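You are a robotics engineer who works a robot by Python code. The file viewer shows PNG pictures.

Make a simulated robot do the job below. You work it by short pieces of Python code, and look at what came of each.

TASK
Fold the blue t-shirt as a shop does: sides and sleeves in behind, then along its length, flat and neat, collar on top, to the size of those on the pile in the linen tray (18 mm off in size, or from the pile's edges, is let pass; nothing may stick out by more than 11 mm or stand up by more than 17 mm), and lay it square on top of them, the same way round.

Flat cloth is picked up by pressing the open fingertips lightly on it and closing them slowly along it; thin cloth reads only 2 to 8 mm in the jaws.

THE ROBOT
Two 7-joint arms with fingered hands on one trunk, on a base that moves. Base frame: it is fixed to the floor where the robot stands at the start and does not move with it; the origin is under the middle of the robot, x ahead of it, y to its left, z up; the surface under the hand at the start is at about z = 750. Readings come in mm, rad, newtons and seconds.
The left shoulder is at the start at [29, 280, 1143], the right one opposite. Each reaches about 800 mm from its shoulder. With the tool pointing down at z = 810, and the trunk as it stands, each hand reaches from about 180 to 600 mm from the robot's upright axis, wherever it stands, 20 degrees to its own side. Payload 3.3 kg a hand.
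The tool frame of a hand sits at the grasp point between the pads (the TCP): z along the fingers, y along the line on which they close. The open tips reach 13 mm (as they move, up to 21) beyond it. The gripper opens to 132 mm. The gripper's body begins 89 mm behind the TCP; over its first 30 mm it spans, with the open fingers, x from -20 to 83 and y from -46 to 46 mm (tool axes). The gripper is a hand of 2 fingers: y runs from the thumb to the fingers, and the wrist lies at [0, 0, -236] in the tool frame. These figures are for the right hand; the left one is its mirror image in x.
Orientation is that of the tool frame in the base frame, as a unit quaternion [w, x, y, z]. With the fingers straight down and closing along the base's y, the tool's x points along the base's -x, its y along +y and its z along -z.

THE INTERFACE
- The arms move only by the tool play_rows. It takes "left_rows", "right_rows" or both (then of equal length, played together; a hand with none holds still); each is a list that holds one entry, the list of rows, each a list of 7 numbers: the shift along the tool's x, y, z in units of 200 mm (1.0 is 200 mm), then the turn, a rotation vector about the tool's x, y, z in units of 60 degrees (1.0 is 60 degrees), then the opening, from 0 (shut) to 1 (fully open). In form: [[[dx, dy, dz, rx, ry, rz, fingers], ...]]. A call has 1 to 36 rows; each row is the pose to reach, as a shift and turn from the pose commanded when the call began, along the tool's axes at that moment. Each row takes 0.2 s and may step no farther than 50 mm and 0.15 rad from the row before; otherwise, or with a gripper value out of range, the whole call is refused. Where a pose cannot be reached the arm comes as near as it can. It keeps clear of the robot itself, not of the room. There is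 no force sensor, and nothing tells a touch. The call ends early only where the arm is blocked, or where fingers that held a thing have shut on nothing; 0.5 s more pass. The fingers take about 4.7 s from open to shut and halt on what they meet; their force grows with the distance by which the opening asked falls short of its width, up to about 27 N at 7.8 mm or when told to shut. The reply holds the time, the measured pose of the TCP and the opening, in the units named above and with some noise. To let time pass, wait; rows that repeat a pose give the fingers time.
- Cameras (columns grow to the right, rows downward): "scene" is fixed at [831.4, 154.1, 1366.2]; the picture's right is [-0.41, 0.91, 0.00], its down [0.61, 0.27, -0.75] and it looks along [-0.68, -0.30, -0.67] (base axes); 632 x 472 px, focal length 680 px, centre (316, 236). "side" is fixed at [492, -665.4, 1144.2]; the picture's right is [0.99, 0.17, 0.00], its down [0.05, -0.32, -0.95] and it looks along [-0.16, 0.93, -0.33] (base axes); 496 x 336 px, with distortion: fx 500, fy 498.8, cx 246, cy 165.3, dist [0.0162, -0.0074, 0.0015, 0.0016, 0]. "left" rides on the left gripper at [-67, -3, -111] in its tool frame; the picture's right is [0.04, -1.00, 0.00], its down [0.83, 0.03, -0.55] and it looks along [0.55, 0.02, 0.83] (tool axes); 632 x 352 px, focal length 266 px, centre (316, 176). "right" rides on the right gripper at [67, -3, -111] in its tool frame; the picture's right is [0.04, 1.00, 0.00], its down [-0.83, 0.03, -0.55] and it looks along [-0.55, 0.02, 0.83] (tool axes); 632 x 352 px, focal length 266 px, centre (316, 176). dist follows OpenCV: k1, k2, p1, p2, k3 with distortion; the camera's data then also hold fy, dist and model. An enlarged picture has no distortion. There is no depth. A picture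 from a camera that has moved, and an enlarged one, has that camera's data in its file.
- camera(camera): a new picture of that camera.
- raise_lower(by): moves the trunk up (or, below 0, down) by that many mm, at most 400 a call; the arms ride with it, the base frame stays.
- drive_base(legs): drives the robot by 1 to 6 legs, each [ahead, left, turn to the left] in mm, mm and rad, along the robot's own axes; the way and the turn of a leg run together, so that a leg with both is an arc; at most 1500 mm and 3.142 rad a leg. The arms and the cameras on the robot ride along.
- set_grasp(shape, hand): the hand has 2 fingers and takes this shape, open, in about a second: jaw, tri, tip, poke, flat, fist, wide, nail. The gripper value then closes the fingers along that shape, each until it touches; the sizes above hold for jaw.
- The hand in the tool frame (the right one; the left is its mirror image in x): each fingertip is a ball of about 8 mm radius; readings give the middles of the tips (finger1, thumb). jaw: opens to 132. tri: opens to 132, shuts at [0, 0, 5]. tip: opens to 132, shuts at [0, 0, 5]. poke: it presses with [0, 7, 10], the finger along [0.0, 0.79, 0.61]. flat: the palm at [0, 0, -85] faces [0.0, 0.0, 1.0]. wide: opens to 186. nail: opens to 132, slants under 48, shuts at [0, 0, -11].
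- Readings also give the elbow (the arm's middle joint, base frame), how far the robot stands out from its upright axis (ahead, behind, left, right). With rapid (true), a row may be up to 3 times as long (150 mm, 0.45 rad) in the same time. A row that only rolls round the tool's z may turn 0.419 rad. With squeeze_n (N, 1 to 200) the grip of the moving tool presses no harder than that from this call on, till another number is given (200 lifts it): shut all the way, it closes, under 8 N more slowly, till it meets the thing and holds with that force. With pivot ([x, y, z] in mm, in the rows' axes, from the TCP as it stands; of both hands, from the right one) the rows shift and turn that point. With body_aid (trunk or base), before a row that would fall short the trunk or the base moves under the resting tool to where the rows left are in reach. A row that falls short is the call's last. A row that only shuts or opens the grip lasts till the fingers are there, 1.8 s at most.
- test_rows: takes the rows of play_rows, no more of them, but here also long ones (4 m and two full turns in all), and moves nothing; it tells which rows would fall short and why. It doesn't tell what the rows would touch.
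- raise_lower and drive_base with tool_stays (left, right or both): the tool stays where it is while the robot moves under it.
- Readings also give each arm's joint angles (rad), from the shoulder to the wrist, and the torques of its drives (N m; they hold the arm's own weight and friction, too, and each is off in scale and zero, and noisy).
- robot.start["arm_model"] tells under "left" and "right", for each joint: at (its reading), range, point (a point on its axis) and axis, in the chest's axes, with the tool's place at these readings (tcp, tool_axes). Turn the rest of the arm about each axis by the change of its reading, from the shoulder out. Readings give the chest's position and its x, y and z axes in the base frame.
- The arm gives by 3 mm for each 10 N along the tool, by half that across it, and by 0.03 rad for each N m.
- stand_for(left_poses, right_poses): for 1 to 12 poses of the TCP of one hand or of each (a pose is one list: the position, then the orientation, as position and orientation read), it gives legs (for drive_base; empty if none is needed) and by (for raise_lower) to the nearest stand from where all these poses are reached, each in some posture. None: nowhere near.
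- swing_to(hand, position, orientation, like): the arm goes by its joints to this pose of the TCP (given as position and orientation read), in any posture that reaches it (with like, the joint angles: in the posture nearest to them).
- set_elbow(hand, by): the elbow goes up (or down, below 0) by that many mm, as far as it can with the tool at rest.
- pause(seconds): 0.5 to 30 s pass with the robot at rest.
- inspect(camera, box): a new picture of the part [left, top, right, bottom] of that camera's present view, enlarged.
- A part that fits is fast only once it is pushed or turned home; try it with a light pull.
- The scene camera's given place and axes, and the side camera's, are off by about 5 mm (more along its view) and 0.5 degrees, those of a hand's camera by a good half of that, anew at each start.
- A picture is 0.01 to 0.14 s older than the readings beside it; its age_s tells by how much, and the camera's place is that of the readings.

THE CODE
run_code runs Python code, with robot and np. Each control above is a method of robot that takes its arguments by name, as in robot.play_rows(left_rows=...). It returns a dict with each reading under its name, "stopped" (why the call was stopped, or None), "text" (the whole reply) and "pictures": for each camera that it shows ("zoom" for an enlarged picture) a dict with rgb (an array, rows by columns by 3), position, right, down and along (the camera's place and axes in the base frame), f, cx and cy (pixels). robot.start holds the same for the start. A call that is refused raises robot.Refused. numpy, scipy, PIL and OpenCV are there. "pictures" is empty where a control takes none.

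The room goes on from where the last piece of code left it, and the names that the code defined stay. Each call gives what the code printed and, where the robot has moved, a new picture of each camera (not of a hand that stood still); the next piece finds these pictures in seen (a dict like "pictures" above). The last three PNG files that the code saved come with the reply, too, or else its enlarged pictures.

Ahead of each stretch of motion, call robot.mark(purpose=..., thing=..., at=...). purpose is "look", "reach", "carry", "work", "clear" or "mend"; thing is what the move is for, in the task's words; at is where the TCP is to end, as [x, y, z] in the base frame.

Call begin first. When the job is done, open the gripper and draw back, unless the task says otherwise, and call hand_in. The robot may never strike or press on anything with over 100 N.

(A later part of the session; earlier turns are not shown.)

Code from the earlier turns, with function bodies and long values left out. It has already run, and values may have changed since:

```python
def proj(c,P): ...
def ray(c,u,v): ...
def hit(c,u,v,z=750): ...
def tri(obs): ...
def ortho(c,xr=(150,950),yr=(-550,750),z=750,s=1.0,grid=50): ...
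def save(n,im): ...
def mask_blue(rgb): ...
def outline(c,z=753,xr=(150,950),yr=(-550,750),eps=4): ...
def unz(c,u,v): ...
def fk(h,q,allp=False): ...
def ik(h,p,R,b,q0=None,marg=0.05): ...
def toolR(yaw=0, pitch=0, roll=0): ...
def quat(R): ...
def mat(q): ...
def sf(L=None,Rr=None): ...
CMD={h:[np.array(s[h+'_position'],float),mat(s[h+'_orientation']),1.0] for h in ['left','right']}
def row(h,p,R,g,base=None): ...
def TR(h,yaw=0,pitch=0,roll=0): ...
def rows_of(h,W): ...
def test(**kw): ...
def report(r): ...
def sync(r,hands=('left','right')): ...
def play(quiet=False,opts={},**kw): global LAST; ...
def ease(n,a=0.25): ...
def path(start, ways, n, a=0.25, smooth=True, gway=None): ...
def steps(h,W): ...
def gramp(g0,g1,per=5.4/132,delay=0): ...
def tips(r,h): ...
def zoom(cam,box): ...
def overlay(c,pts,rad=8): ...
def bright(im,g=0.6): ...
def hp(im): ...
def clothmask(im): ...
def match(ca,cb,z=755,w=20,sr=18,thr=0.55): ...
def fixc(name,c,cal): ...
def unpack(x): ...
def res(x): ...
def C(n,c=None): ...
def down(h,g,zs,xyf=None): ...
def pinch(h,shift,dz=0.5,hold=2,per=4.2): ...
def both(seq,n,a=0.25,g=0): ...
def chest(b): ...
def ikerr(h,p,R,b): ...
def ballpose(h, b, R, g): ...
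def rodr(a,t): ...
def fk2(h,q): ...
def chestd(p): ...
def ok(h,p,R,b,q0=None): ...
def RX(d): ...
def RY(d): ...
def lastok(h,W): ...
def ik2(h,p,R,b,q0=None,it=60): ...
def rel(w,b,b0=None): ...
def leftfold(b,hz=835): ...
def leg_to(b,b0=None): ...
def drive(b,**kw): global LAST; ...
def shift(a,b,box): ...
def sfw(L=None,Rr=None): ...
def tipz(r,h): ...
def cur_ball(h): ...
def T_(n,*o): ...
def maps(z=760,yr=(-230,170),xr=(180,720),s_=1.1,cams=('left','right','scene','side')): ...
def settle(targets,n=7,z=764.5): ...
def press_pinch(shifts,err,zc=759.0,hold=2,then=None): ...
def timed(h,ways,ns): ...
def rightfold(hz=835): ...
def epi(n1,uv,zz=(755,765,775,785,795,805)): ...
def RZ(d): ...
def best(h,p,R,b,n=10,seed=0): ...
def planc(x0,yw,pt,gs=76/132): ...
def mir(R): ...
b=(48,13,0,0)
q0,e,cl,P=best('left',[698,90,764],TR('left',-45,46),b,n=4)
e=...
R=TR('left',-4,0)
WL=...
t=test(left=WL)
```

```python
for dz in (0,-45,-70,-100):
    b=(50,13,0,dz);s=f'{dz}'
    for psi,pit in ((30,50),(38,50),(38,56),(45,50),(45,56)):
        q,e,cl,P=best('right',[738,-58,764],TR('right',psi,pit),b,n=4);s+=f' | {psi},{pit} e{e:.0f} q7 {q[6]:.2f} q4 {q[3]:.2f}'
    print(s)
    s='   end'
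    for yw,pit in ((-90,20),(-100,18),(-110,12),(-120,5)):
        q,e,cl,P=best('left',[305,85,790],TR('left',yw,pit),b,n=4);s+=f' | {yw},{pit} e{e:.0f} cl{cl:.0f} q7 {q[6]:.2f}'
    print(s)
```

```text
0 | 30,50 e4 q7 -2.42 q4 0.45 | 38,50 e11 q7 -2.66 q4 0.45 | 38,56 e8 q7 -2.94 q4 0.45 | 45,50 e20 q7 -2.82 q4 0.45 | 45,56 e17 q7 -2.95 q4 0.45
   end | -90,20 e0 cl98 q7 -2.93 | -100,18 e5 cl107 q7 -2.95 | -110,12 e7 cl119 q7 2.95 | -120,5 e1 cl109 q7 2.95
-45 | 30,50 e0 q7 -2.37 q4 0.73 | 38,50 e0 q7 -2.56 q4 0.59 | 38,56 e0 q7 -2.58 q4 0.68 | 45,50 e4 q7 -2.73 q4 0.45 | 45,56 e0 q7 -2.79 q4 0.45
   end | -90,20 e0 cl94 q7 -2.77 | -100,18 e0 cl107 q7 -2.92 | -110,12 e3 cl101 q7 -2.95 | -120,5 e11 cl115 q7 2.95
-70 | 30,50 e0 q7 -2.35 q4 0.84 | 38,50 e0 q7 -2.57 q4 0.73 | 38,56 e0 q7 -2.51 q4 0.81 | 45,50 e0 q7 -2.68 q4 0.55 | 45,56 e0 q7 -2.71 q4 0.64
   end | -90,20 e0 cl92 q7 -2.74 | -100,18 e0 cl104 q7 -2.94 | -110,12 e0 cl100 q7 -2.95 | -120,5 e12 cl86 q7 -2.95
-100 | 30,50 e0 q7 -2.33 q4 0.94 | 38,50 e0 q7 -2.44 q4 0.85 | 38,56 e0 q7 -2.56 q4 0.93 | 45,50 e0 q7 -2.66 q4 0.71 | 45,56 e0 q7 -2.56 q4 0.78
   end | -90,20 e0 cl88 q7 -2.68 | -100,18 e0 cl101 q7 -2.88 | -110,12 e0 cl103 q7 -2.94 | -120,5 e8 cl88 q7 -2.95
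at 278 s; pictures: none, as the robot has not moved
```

```python
robot.mark(purpose='reach',thing='blue t-shirt, hem corners',at=[738,-62,790])
r=drive((48,13,0))
if not r['stopped']:
    r=robot.raise_lower(by=-75,tool_stays='both');LAST=r;sync(r);report(r)
    GH=30/132
    RLh=TR('left',-40,52);RRh=TR('right',40,52)
    WL=path(CMD['left'],[ballpose('left',[640,115,835],TR('left',-33,42),GH),ballpose('left',[732,90,792],RLh,GH)],15,gway=gramp(CMD['left'][2],GH))
    WR=path(CMD['right'],[ballpose('right',[738,-66,792],RRh,GH)],15,gway=gramp(CMD['right'][2],GH))
    t=test(left=WL,right=WR);print(steps('left',WL),steps('right',WR),t)
    if 'every row' in t:
        r=play(left=WL,right=WR)
        pp=maps(z=757,xr=(620,830),yr=(-130,150),s_=2.2,cams=('left','right'))
```

```text
left [414.2  89.8 854.5] err [0. 0. 0.] rot [0. 0. 0.] w 97.9 [[-0.1, 58.0, 5.2], [0.1, -58.6, 5.4]] q [2.082, 0.105, -2.094, 2.066, -0.899, -0.058, -1.756] tq [13.09, 1.83, 5.7, -1.02, 0.02, -0.23, -0.12] elb [347.0, 297.0, 1262.0]
right [695.2 -54.9 833.2] err [0. 0. 0.] rot [0. 0. 0.] w 76.5 [[0.1, 45.7, 5.7], [-0.5, -46.2, 4.1]] q [1.646, 0.017, -2.082, 1.077, -0.641, -0.374, -2.26] tq [16.2, 0.37, 4.39, -0.84, 0.46, -0.48, -0.07] elb [374.0, -250.0, 1138.0]
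t 283.6 stopped None base [54.0, 9.3, 0.004] chest [66.1, 10.2, 1141.9] [0.9989, 0.0035, -0.0471]
left [413.9  89.6 854.8] err [0. 0. 0.] rot [0. 0. 0.] w 97.9 [[-0.1, 58.0, 5.2], [0.1, -58.6, 5.4]] q [2.306, 0.169, -1.963, 2.115, -0.965, 0.155, -1.712] tq [12.57, 1.89, 5.77, -2.84, -0.09, -0.06, -0.08] elb [324.0, 314.0, 1235.0]
right [694.9 -55.  833.8] err [0. 0. 0.] rot [0. 0. 0.] w 76.5 [[0.1, 45.7, 5.7], [-0.5, -46.2, 4.1]] q [1.843, 0.068, -1.977, 1.215, -0.815, -0.344, -2.194] tq [16.69, 1.36, 5.04, -0.85, 0.39, -0.41, -0.06] elb [378.0, -264.0, 1111.0]
t 285.3 stopped None base [54.0, 9.2, 0.004] chest [73.0, 9.6, 1066.4] [0.9966, 0.0037, -0.0819]
[30.051  0.062] [5.098 0.045] every row is in reach
left fingertips at the last pose, as now bent (base frame): [[769.0, 135.0, 792.0], [695.0, 46.0, 792.0]]
right fingertips at the last pose, as now bent (base frame): [[768.0, -101.0, 791.0], [708.0, -31.0, 792.0]]
left [728.7  93.  794.9] err [-0.3  0.5 -0.2] rot [ 0.002  0.001 -0.003] w 29.2 [[0.4, 22.2, 4.9], [0.7, -23.6, 4.9]] q [1.703, 0.237, -2.185, 1.026, -0.168, 0.089, -2.777] tq [18.79, 0.85, 5.98, -2.28, 0.94, -0.19, -0.13] elb [376.0, 337.0, 1067.0]
right [734.6 -68.9 794.8] err [-0.4 -0.4 -0.3] rot [0.001 0.002 0.002] w 30.3 [[-0.5, 22.3, 5.2], [0.0, -24.0, 5.7]] q [1.681, 0.229, -2.145, 0.983, -0.194, 0.105, -2.803] tq [17.34, 0.93, 4.73, -0.92, 0.96, -0.29, -0.06] elb [378.0, -313.0, 1061.0]
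t 289.1 stopped None base [54.0, 9.2, 0.004] chest [73.8, 9.5, 1067.4] [0.9966, 0.0037, -0.0823]
at 289 s; pictures: scene, right, left, side, a.png
```

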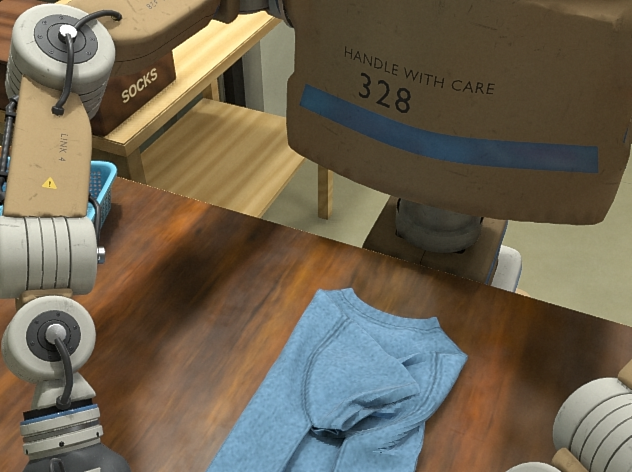

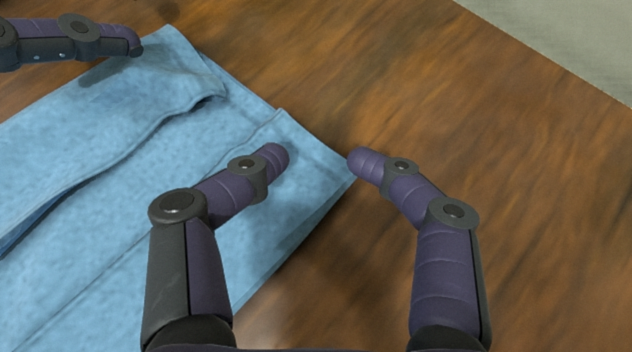

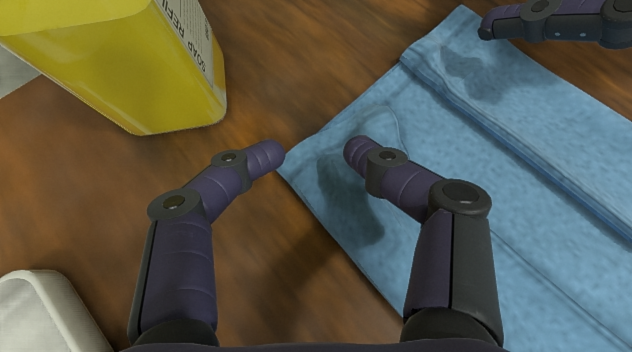

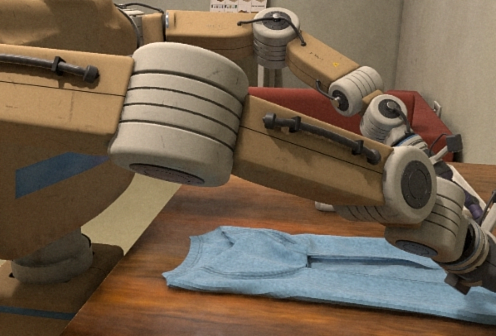

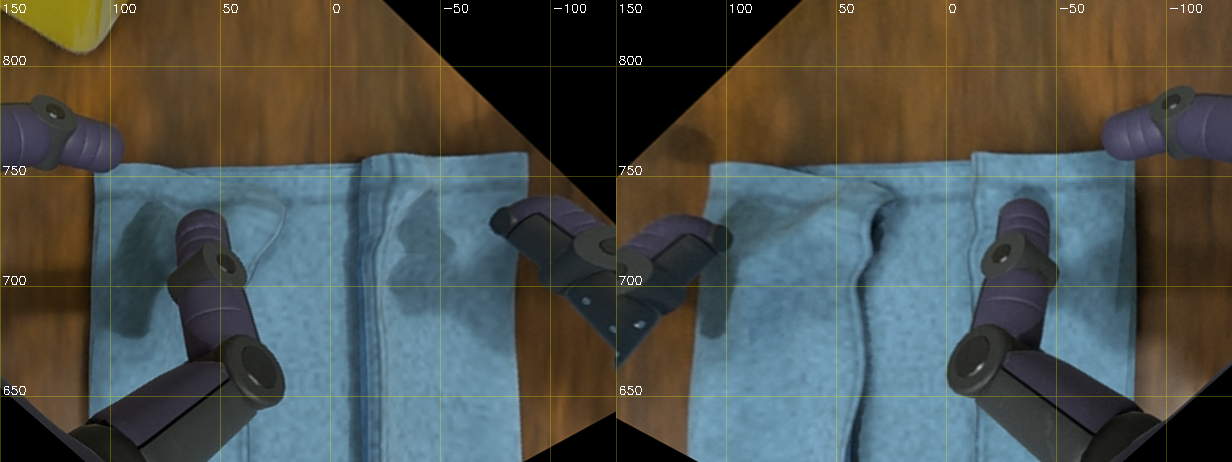

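```python
robot.mark(purpose='reach',thing='blue t-shirt, hem corners',at=[724,-51,765])
err=settle({'left':((733.2,82.4),RLh,GH),'right':((739.2,-61.4),RRh,GH)},n=5,z=766.5)
print(err)
cL=np.array([np.sin(np.radians(40)),np.cos(np.radians(40))]);cR=cL*[1,-1]
def lift(h,w): return path(w,[(w[0]+[-8,0,28],w[1],0)],4,a=0.3)
r=press_pinch({'left':-12*cL,'right':-12*cR},err,zc=761.0,hold=2,then=lift)
print(tips(r,'left'),tips(r,'right'))
pp={n:C(n,robot.camera(camera=n)['pictures'][n]) for n in ('left','right')}
save('a.png',np.vstack([bright(zoom(n,(200,70,440,204))['rgb'],0.75) for n in ('left','right')]))
```

```text
left [730.6  85.6 769.8] err [0.4 0.7 0.2] rot [ 0.002  0.001 -0.003] w 29.2 [[0.4, 22.2, 4.9], [0.1, -23.0, 5.1]] q [1.634, 0.192, -2.192, 0.939, -0.136, 0.098, -2.791] tq [17.95, -0.61, 5.67, -2.41, 1.01, -0.06, -0.2] elb [377.0, 324.0, 1046.0]
right [736.2 -64.1 769.5] err [ 0.  -0.2 -0.1] rot [0.001 0.002 0.002] w 30.3 [[-0.5, 22.3, 5.2], [0.0, -24.0, 5.7]] q [1.613, 0.188, -2.154, 0.897, -0.157, 0.117, -2.82] tq [16.99, 0.45, 4.36, -0.95, 1.01, -0.25, -0.08] elb [379.0, -301.0, 1041.0]
t 290.5 stopped None base [54.0, 9.2, 0.004] chest [73.8, 9.5, 1067.4] [0.9966, 0.0037, -0.0823]
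{'left': np.float64(0.015597940708858005), 'right': np.float64(-0.5565766816474707)}
left [714.4  76.4 792. ] err [-0.1  0.7 -0.1] rot [ 0.004  0.003 -0.002] w 13.3 [[0.2, 5.6, 0.5], [0.3, -11.1, 2.3]] q [1.714, 0.236, -2.178, 1.112, -0.182, 0.009, -2.759] tq [18.71, 0.74, 6.12, -1.89, 0.89, -0.15, -0.13] elb [376.0, 336.0, 1070.0]
right [720.6 -55.1 792.4] err [ 0.1 -0.4 -0.2] rot [ 0.002  0.001 -0.   ] w 12.2 [[0.0, 5.0, 1.0], [0.2, -10.4, 1.8]] q [1.693, 0.236, -2.14, 1.073, -0.202, 0.026, -2.787] tq [17.31, 0.9, 4.99, -0.85, 0.94, -0.3, -0.06] elb [378.0, -315.0, 1065.0]
t 294.3 stopped None base [54.0, 9.2, 0.004] chest [73.8, 9.5, 1067.4] [0.9966, 0.0037, -0.0823]
[array([718.21520033,  80.50908485, 791.54210473]), array([708.48621754,  66.87091559, 790.32258316])] [array([724.41671011, -58.4227157 , 791.77367396]), array([715.09565186, -46.13989513, 791.47335432])]
at 294 s; pictures: scene, right, left, side, a.png
```

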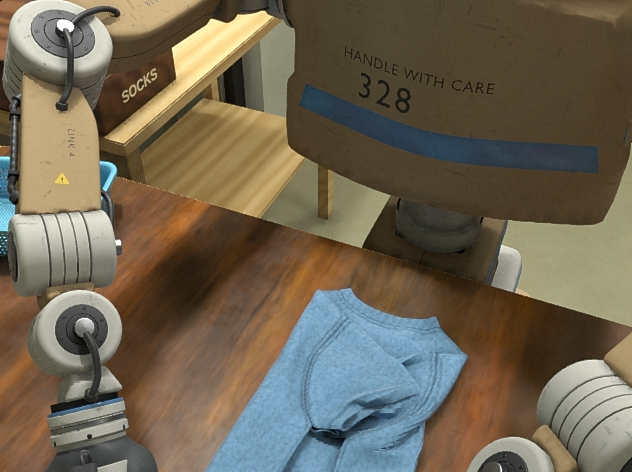

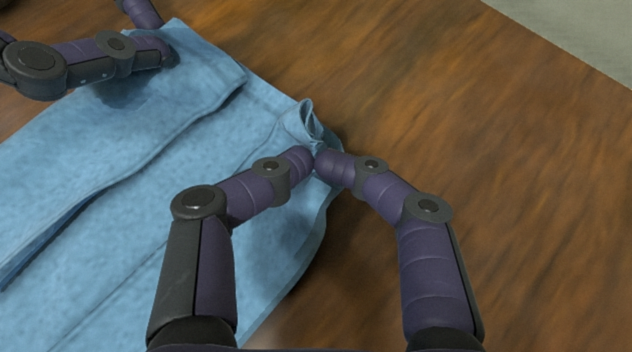

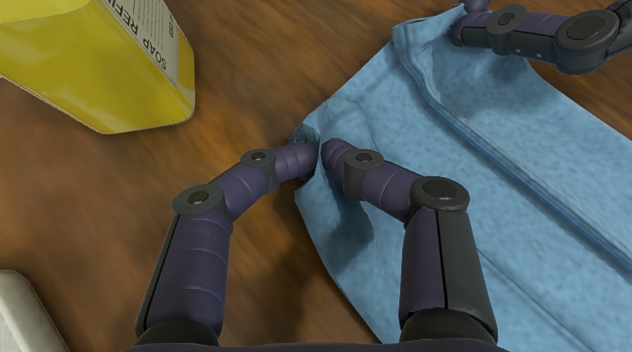

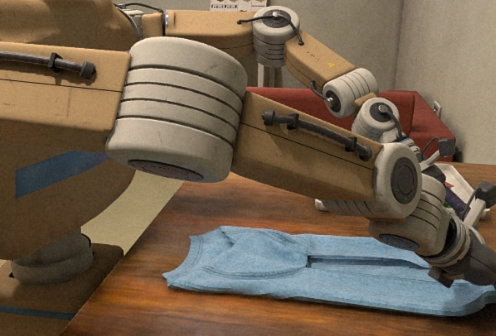

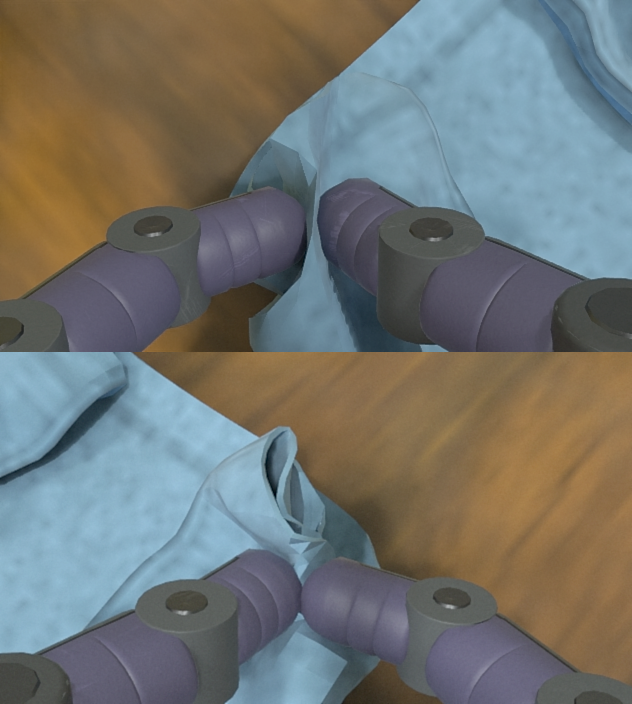

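```python
yl,yr_=cur_ball('left')[1],cur_ball('right')[1];print(cur_ball('left'),cur_ball('right'))
def fpose(h,x,z,psi,pit,dy):
    s=1 if h=='left' else -1
    return ballpose(h,[x+(0 if h=='left' else 5),(yl if h=='left' else yr_)+dy,z],TR(h,-s*psi,pit),0)
A=[(620,868,52,45,1),(512,940,68,32,2)]
B=[(410,878,84,25,3),(312,796,96,22,4)]
W1={h:path(CMD[h],[fpose(h,*a) for a in A],13) for h in CMD}
W2={h:path(W1[h][-1],[fpose(h,*a) for a in B],13) for h in CMD}
t=test(**{h:W1[h]+W2[h] for h in CMD});print(steps('left',W1['left']+W2['left']),t)
if 'every row' in t:
    robot.mark(purpose='work',thing='blue t-shirt, fold along its length',at=[312,76,800])
    r=play(**W1)
    save('a.png',bright(zoom('side',(130,110,430,320))['rgb'],0.8))
```

```text
[717.48654868  73.20746668 788.98440206] [723.48654868 -52.20746668 789.55657668]
[26.086  0.073] every row is in reach
left fingertips at the last pose, as now bent (base frame): [[318.0, 78.0, 800.0], [301.0, 80.0, 799.0]]
right fingertips at the last pose, as now bent (base frame): [[322.0, -50.0, 799.0], [307.0, -51.0, 798.0]]
left [510.9  78.5 945.1] err [-0.1  0.8  0.9] rot [-0.002  0.    -0.001] w 13.3 [[-0.3, 4.9, 0.8], [0.3, -11.1, 2.3]] q [2.377, 0.408, -2.143, 1.777, -0.569, 0.447, -2.726] tq [13.69, -0.14, 5.89, -3.31, 0.66, -0.09, -0.12] elb [303.0, 385.0, 1239.0]
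right [515.4 -53.4 944.5] err [-0.6 -0.7  0.3] rot [ 0.002 -0.001  0.005] w 12.2 [[0.0, 5.0, 1.0], [0.2, -10.4, 1.8]] q [2.328, 0.415, -2.068, 1.751, -0.648, 0.431, -2.756] tq [13.06, -0.03, 5.28, -2.27, 0.47, -0.09, -0.08] elb [313.0, -365.0, 1230.0]
t 297.5 stopped None base [54.0, 9.2, 0.004] chest [72.6, 9.5, 1066.8] [0.9967, 0.0037, -0.0814]
at 298 s; pictures: scene, right, left, side, a.png
```

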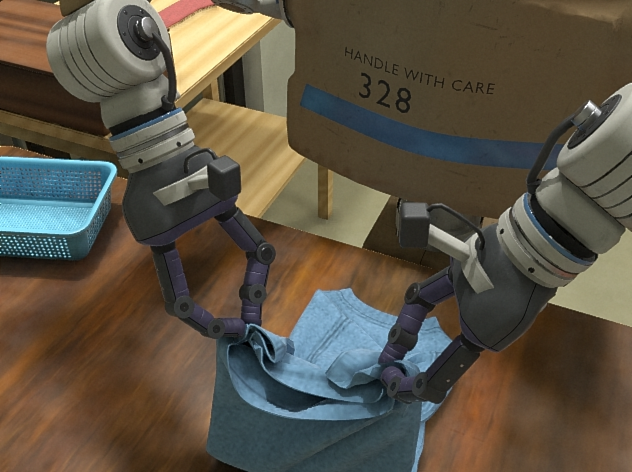

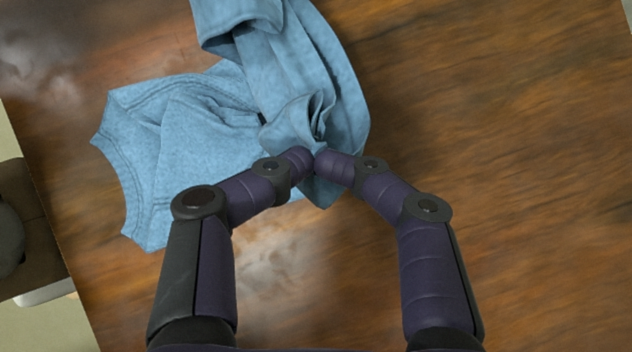

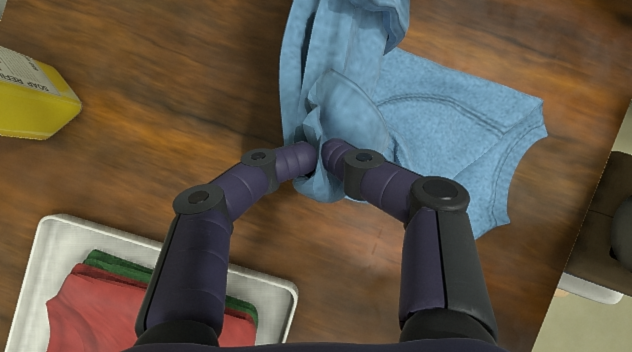

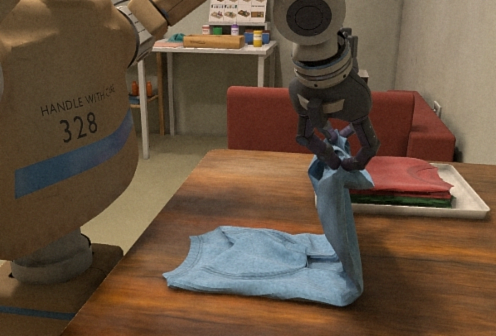

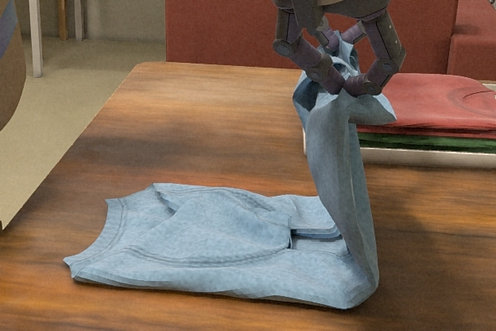

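```python
def fp2(h,x,z,psi,pit,dy,wd):
    p,R,g=fpose(h,x,z,psi,pit,dy);return (p+[0,wd*(1 if h=='left' else -1),0],R,g)
B=[(412,882,84,26,3,8),(312,797,96,24,4,10)]
W2={h:path(CMD[h],[fp2(h,*a) for a in B],14) for h in CMD}
t=test(**W2);print(steps('left',W2['left']),t)
if 'every row' in t:
    r=play(**W2)
    pp=maps(z=768,xr=(200,600),yr=(-140,170),s_=1.6)
    save('c.png',bright(zoom('side',(130,180,390,336))['rgb'],0.8))
```

```text
[23.484  0.061] every row is in reach
left fingertips at the last pose, as now bent (base frame): [[317.0, 89.0, 801.0], [301.0, 90.0, 800.0]]
right fingertips at the last pose, as now bent (base frame): [[322.0, -60.0, 800.0], [307.0, -61.0, 799.0]]
left [312.6  89.6 801.9] err [0.4 0.4 0.3] rot [-0.003  0.005  0.004] w 13.3 [[-0.3, 4.9, 0.8], [0.3, -11.1, 2.3]] q [2.21, 0.377, -2.215, 2.388, -0.508, 0.0, -2.934] tq [11.4, 0.68, 5.35, -0.96, 0.44, 0.04, -0.17] elb [332.0, 377.0, 1201.0]
right [317.4 -61.1 801.4] err [ 0.2 -0.9 -0.2] rot [ 0.004 -0.002  0.   ] w 9.9 [[0.0, 5.0, 1.0], [-0.1, -9.8, 2.7]] q [2.169, 0.372, -2.157, 2.365, -0.56, -0.005, -2.922] tq [10.08, 1.05, 4.19, -0.13, 0.48, 0.01, -0.14] elb [340.0, -354.0, 1192.0]
t 301.7 stopped None base [54.0, 9.2, 0.004] chest [72.0, 9.5, 1067.1] [0.9967, 0.0037, -0.0807]
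at 302 s; pictures: scene, right, left, side, a.png, b.png, c.png
```

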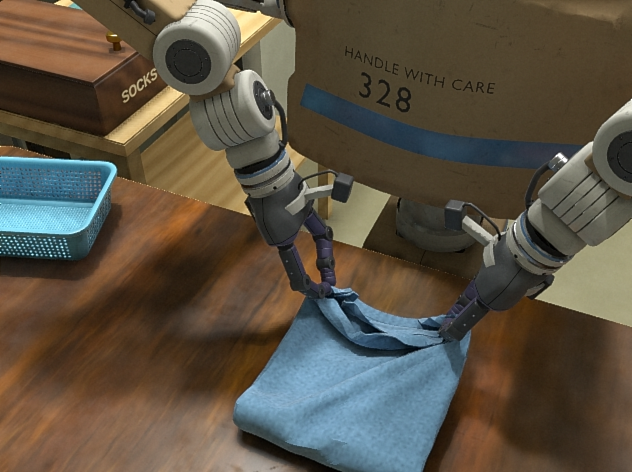

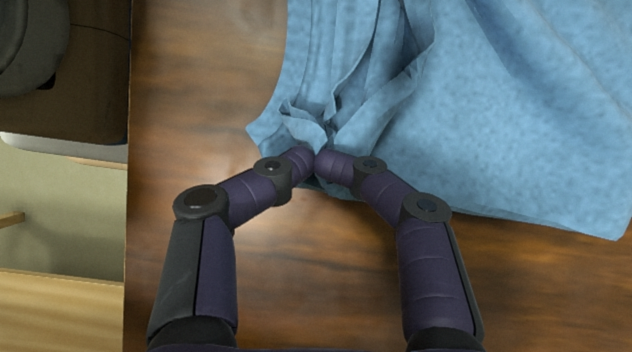

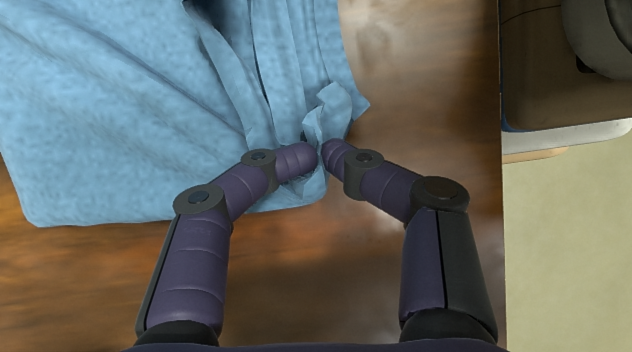

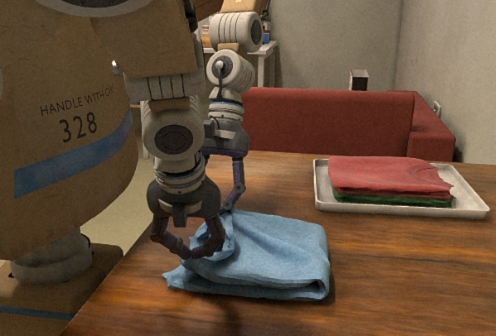

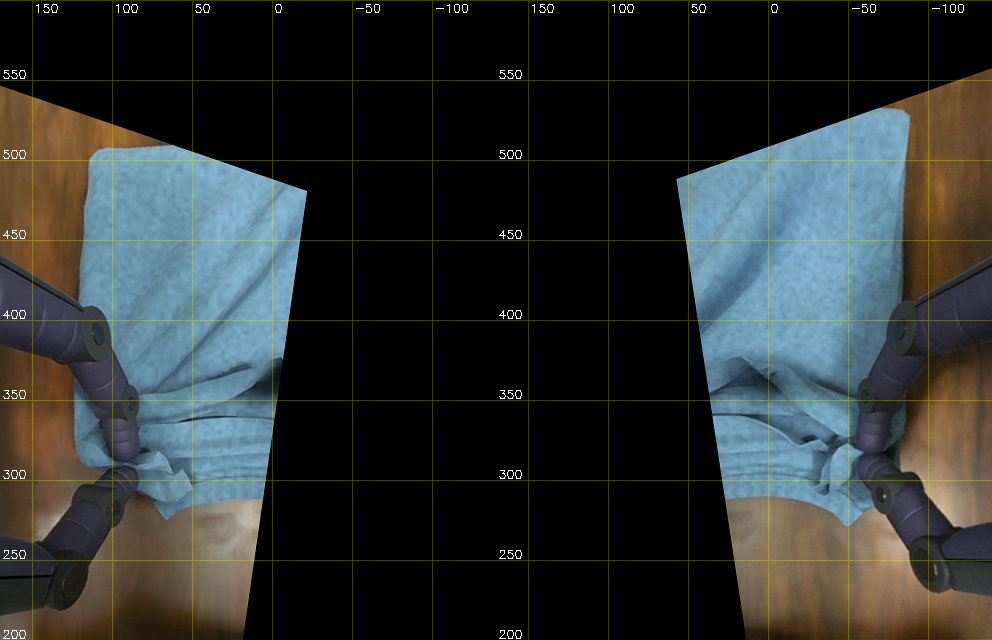

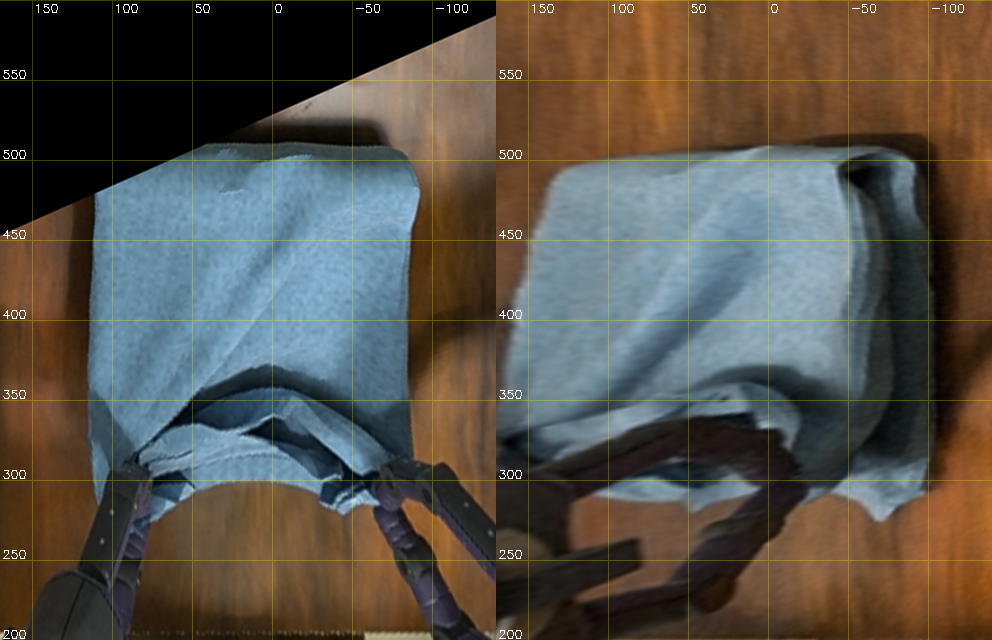

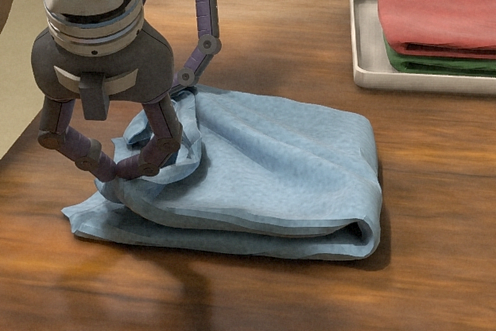

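```python
g1=26/132
RLs=TR('left',-90,33);RRs=TR('right',90,33)
bl,br=cur_ball('left'),cur_ball('right');print(bl,br)
W={}
for h,b0,b1,Rs,tg in (('left',bl,bl+[0,0,-5],RLs,[405,62]),('right',br,br+[-13,0,-8],RRs,[402,-33])):
    R0=CMD[h][1]
    w=path(CMD[h],[ballpose(h,b1,R0,0)],4)
    w+=path(w[-1],[ballpose(h,b1+[-6,0,-1],R0,0)],5,gway=gramp(0,g1))
    w+=path(w[-1],[ballpose(h,b1+[-4,0,30],R0,g1),ballpose(h,[370,tg[1]+(8 if h=='left' else -8),835],Rs,g1),ballpose(h,tg+[812],Rs,g1)],11)
    W[h]=w
t=test(**W);print(steps('left',W['left']),t)
Wx={h:W[h]+path(W[h][-1],[ballpose(h,[402,(62 if h=='left' else -33),769],W[h][-1][1],g1),ballpose(h,[349,(62 if h=='left' else -33),769],W[h][-1][1],1)],6) for h in W}
t2=test(**Wx);print(t2)
if 'every row' in t and 'every row' in t2:
    robot.mark(purpose='work',thing='blue t-shirt, hem',at=[402,-36,816])
    r=play(**W)
    pp=maps(z=775,xr=(200,600),yr=(-140,170),s_=1.6)
    save('c.png',bright(zoom('side',(130,180,390,336))['rgb'],0.8))
```

```text
[312.          87.20746668 797.        ] [317.         -58.20746668 797.        ]
[21.272  0.049] every row is in reach
left fingertips at the last pose, as now bent (base frame): [[410.0, 65.0, 815.0], [394.0, 64.0, 815.0]]
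right fingertips at the last pose, as now bent (base frame): [[407.0, -36.0, 815.0], [393.0, -35.0, 813.0]]
left hand would fall short: row 22, 23, 24, 25 (row 22: joint 3, 7 at its end (1 is at the shoulder); short by 13.0 mm and 0.0 rad; the last pose is in reach with the trunk moved by -50.0 mm; with body_aid the robot looks for a place from which the rows are in reach)
right hand would fall short: row 23 (row 23: joint 3, 7 at its end (1 is at the shoulder); short by 8.0 mm and 0.0 rad; another posture of the arm reaches the last pose; with body_aid the robot looks for a place from which the rows are in reach)
left fingertips at the last pose, as now bent (base frame): [[354.0, 65.0, 772.0], [338.0, 64.0, 771.0]]
right fingertips at the last pose, as now bent (base frame): [[354.0, -36.0, 772.0], [340.0, -35.0, 770.0]]
at 302 s; pictures: scene, side
```

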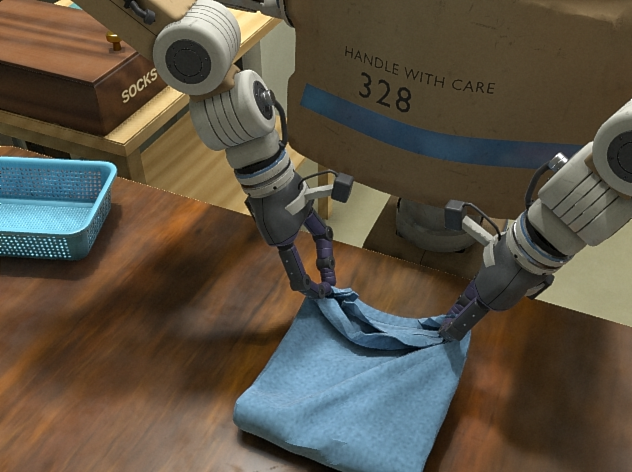

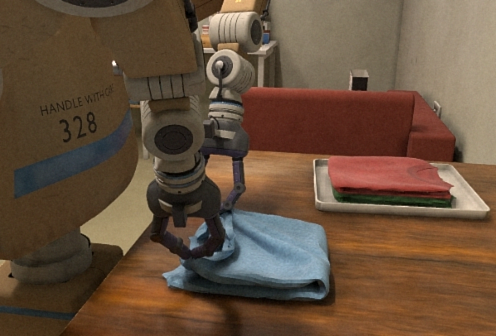

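```python
def mk(psi,pit,ys):
    W={}
    for h,b0,b1,Rs,tg in (('left',bl,bl+[0,0,-5],TR('left',-psi,pit),[403,ys[0]]),('right',br,br+[-13,0,-8],TR('right',psi,pit),[400,ys[1]])):
        R0=CMD[h][1]
        w=path(CMD[h],[ballpose(h,b1,R0,0)],4)
        w+=path(w[-1],[ballpose(h,b1+[-6,0,-1],R0,0)],5,gway=gramp(0,g1))
        w+=path(w[-1],[ballpose(h,b1+[-4,0,30],R0,g1),ballpose(h,[370,tg[1]+(8 if h=='left' else -8),835],Rs,g1),ballpose(h,tg+[812],Rs,g1)],11)
        W[h]=w
    Wx={h:W[h]+path(W[h][-1],[ballpose(h,[402,ys[h=='right'],769],W[h][-1][1],g1),ballpose(h,[349,ys[h=='right'],769],W[h][-1][1],1)],6) for h in W}
    return W,Wx
for psi,pit,ys in ((90,25,(66,-38)),(88,23,(66,-38)),(86,22,(68,-40))):
    W,Wx=mk(psi,pit,ys);t2=test(**Wx);print(psi,pit,t2.split('\n')[0][:200])
    if 'every row' in t2: break
if 'every row' in t2:
    robot.mark(purpose='work',thing='blue t-shirt, hem',at=[402,-36,816])
    r=play(**W)
    pp=maps(z=775,xr=(200,600),yr=(-140,170),s_=1.6)
    save('c.png',bright(zoom('side',(130,180,390,336))['rgb'],0.8))
```

```text
90 25 every row is in reach
left [403.4  68.3 816.8] err [0.4 0.2 0.3] rot [-0.004 -0.002 -0.002] w 28.6 [[0.0, 22.3, 4.7], [0.1, -22.2, 3.6]] q [2.203, 0.328, -2.225, 2.054, -0.489, 0.209, -2.976] tq [13.83, 1.08, 6.09, -1.39, 0.42, -0.08, -0.11] elb [336.0, 363.0, 1200.0]
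right [399.4 -41.3 816.2] err [-0.6 -1.2 -0.3] rot [0.    0.003 0.001] w 25.2 [[0.2, 21.5, 5.5], [0.1, -20.8, 5.0]] q [2.168, 0.332, -2.166, 2.061, -0.546, 0.19, -2.957] tq [12.38, 1.23, 4.76, -0.47, 0.51, -0.13, -0.06] elb [343.0, -342.0, 1193.0]
t 306.5 stopped None base [54.0, 9.2, 0.004] chest [72.4, 9.6, 1066.6] [0.9967, 0.0037, -0.0813]
at 306 s; pictures: scene, right, left, side, a.png, b.png, c.png
```

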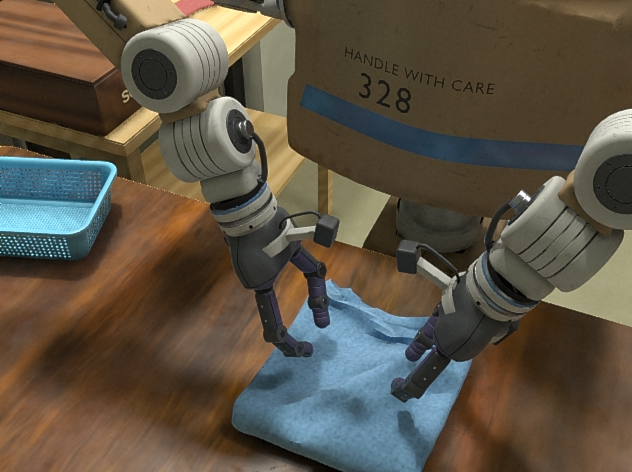

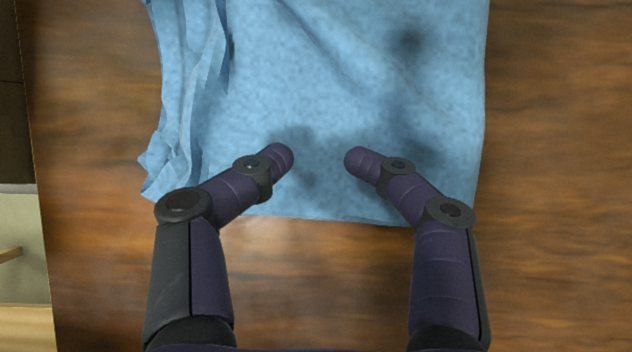

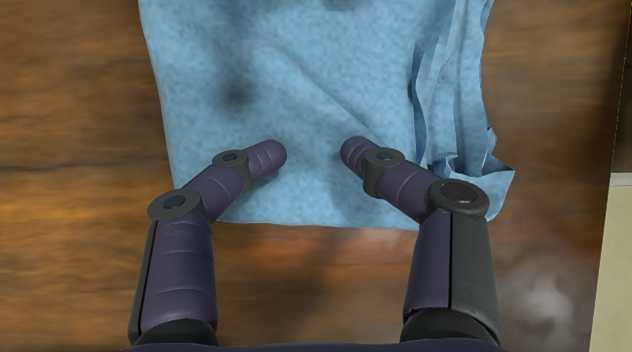

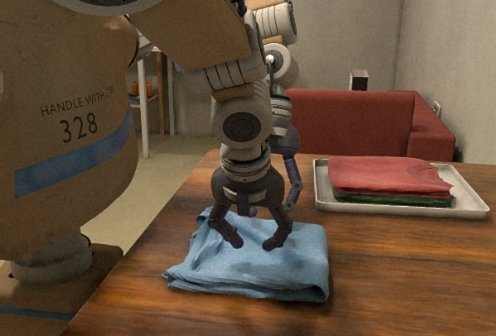

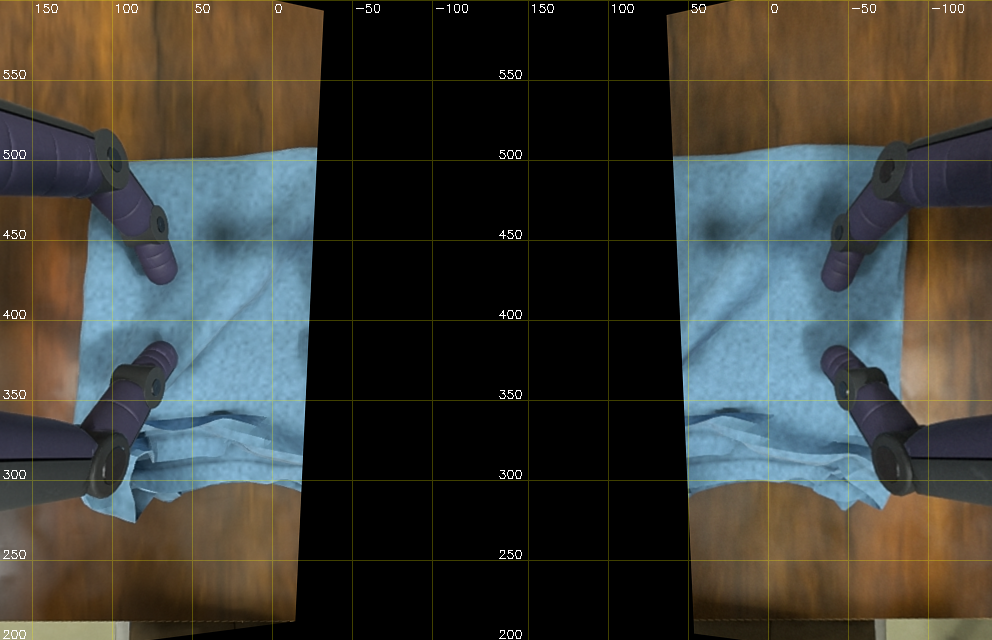

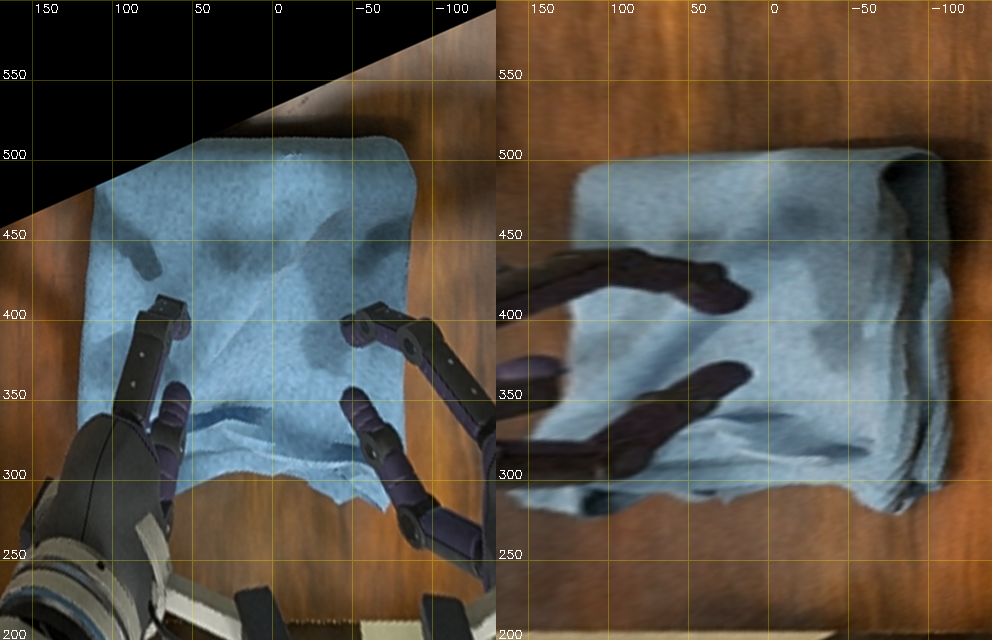

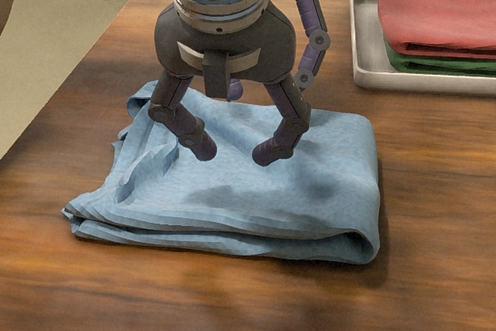

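```python
def spread(h,xfar,y,z,R,g0,g1,per=5.0,start=None,dirn=-1):
    # the far tip stays while the near one slides away along x
    n=int(np.ceil((g1-g0)*132/per));W=[]
    for i in range(n):
        g=g0+(g1-g0)*(i+1)/n
        W.append(ballpose(h,[xfar+dirn*(g*132/2+8.5),y,z],R,g))
    return W
W={}
for h,y,z in (('left',66,768.3),('right',-38,766.5)):
    R=CMD[h][1]
    w=path(CMD[h],[ballpose(h,[416-21.5,y,z],R,g1)],6,a=0.3)
    w+=spread(h,416,y,z,R,g1,1.0)
    w+=[w[-1]]
    w+=path(w[-1],[ballpose(h,[345,y,795],R,1),ballpose(h,[365,y+(6 if h=='left' else -6),835],R,1)],6)
    W[h]=w
t=test(**W);print(len(W['left']),t)
if 'every row' in t:
    robot.mark(purpose='work',thing='blue t-shirt, smoothing the hem',at=[341,-40,771])
    r=play(**W)
    pp=maps(z=772,xr=(200,600),yr=(-140,170),s_=1.6)
    save('c.png',bright(zoom('side',(130,180,390,336))['rgb'],0.8))
```

```text
35 every row is in reach
left fingertips at the last pose, as now bent (base frame): [[387.0, 72.0, 835.0], [343.0, 73.0, 836.0]]
right fingertips at the last pose, as now bent (base frame): [[386.0, -45.0, 835.0], [344.0, -45.0, 834.0]]
left [365.1  74.8 840. ] err [0.1 0.7 0.5] rot [-0.004 -0.002 -0.002] w 131.9 [[-0.4, 74.3, 5.6], [0.1, -75.5, 5.3]] q [2.32, 0.358, -2.225, 2.229, -0.463, 0.175, -2.864] tq [12.56, 0.06, 5.99, -1.62, 0.45, -0.09, -0.1] elb [317.0, 372.0, 1228.0]
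right [364.7 -46.7 839.3] err [-0.3 -0.6 -0.2] rot [0.    0.003 0.001] w 131.9 [[0.0, 73.8, 4.6], [-0.7, -75.5, 4.2]] q [2.271, 0.361, -2.15, 2.218, -0.536, 0.164, -2.843] tq [10.98, 0.83, 4.48, -0.67, 0.44, -0.18, -0.08] elb [326.0, -350.0, 1218.0]
t 313.9 stopped None base [54.0, 9.2, 0.004] chest [72.0, 9.5, 1067.3] [0.9967, 0.0037, -0.0807]
at 314 s; pictures: scene, right, left, side, a.png, b.png, c.png
```

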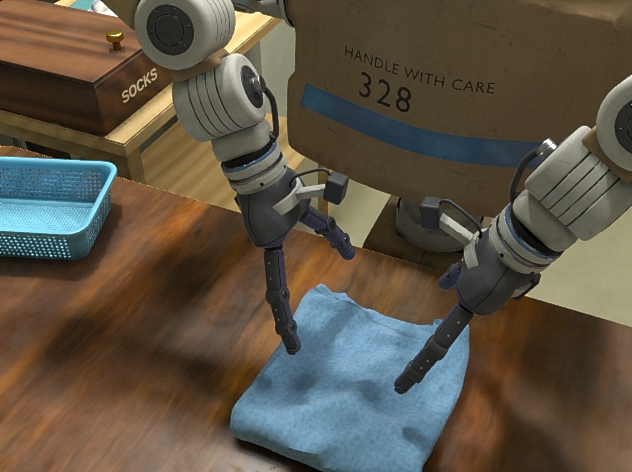

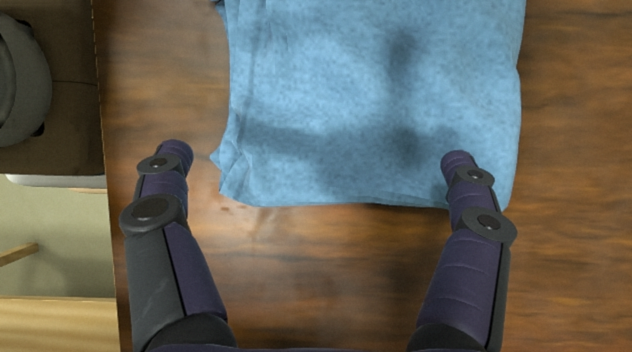

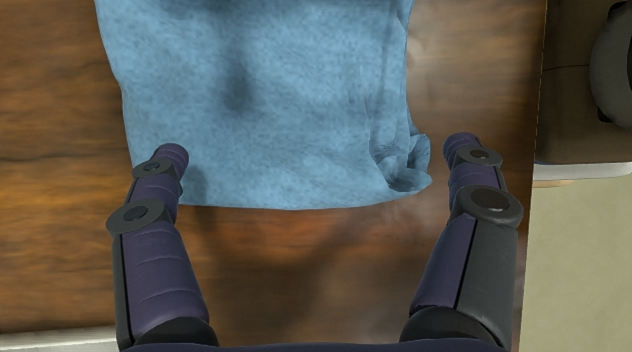

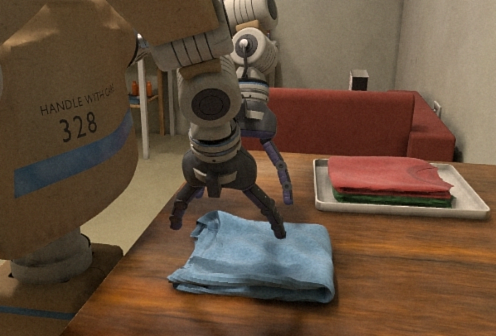

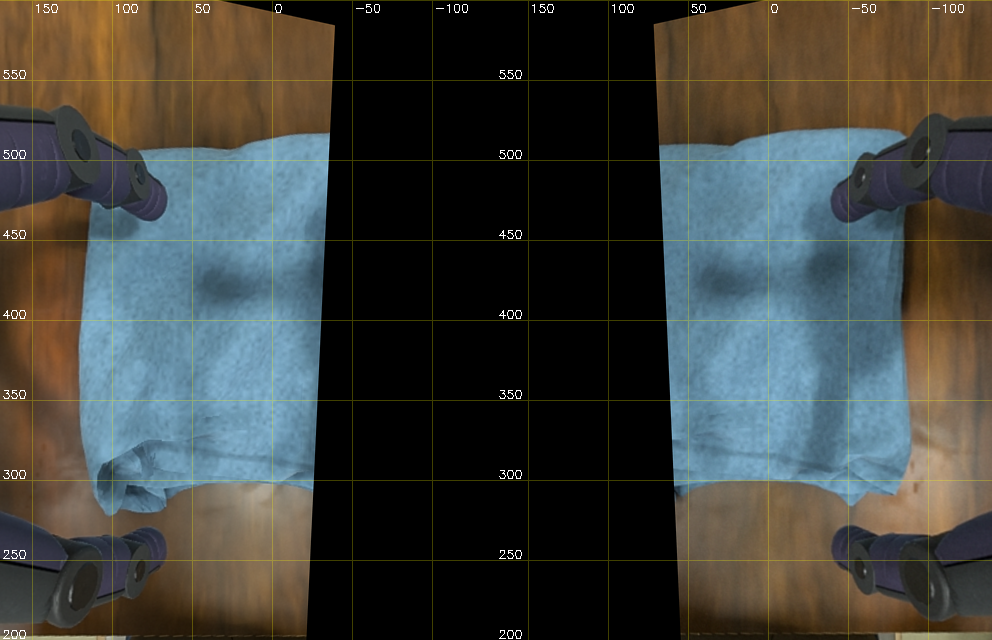

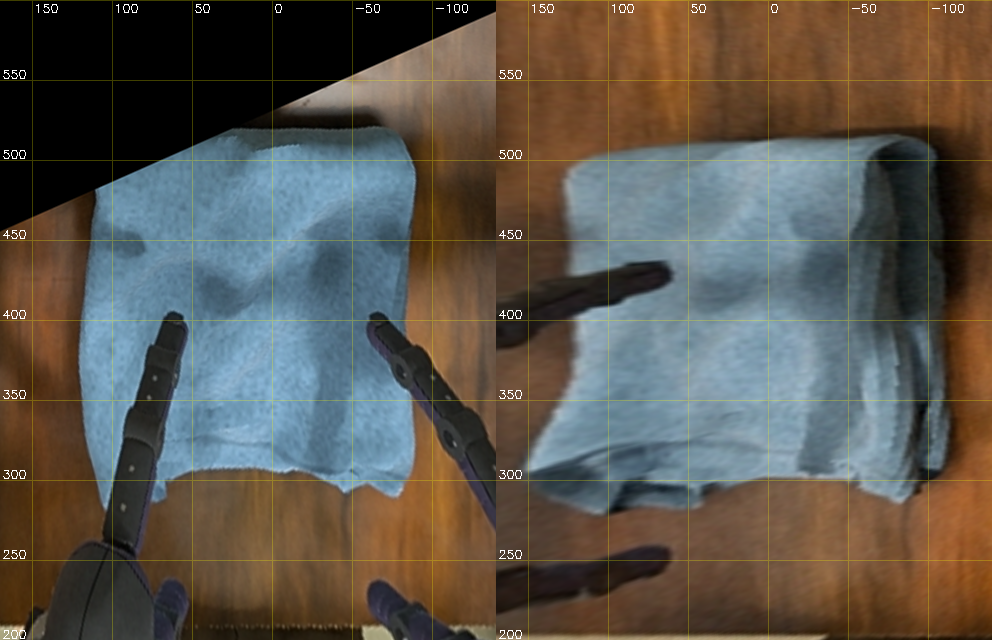

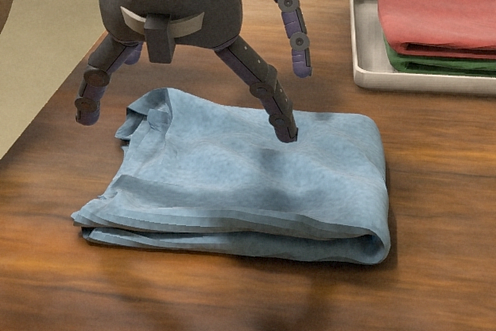

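```python
save('a.png',bright(zoom('side',(310,140,496,230))['rgb'],0.8))
save('b.png',np.vstack([bright(zoom('left',(330,100,490,230))['rgb'],0.75),bright(zoom('right',(170,110,330,230))['rgb'],0.75)]))
save('c.png',bright(zoom('side',(160,200,250,300))['rgb'],0.75))
```

```text
at 314 s; pictures: a.png, b.png, c.png
```

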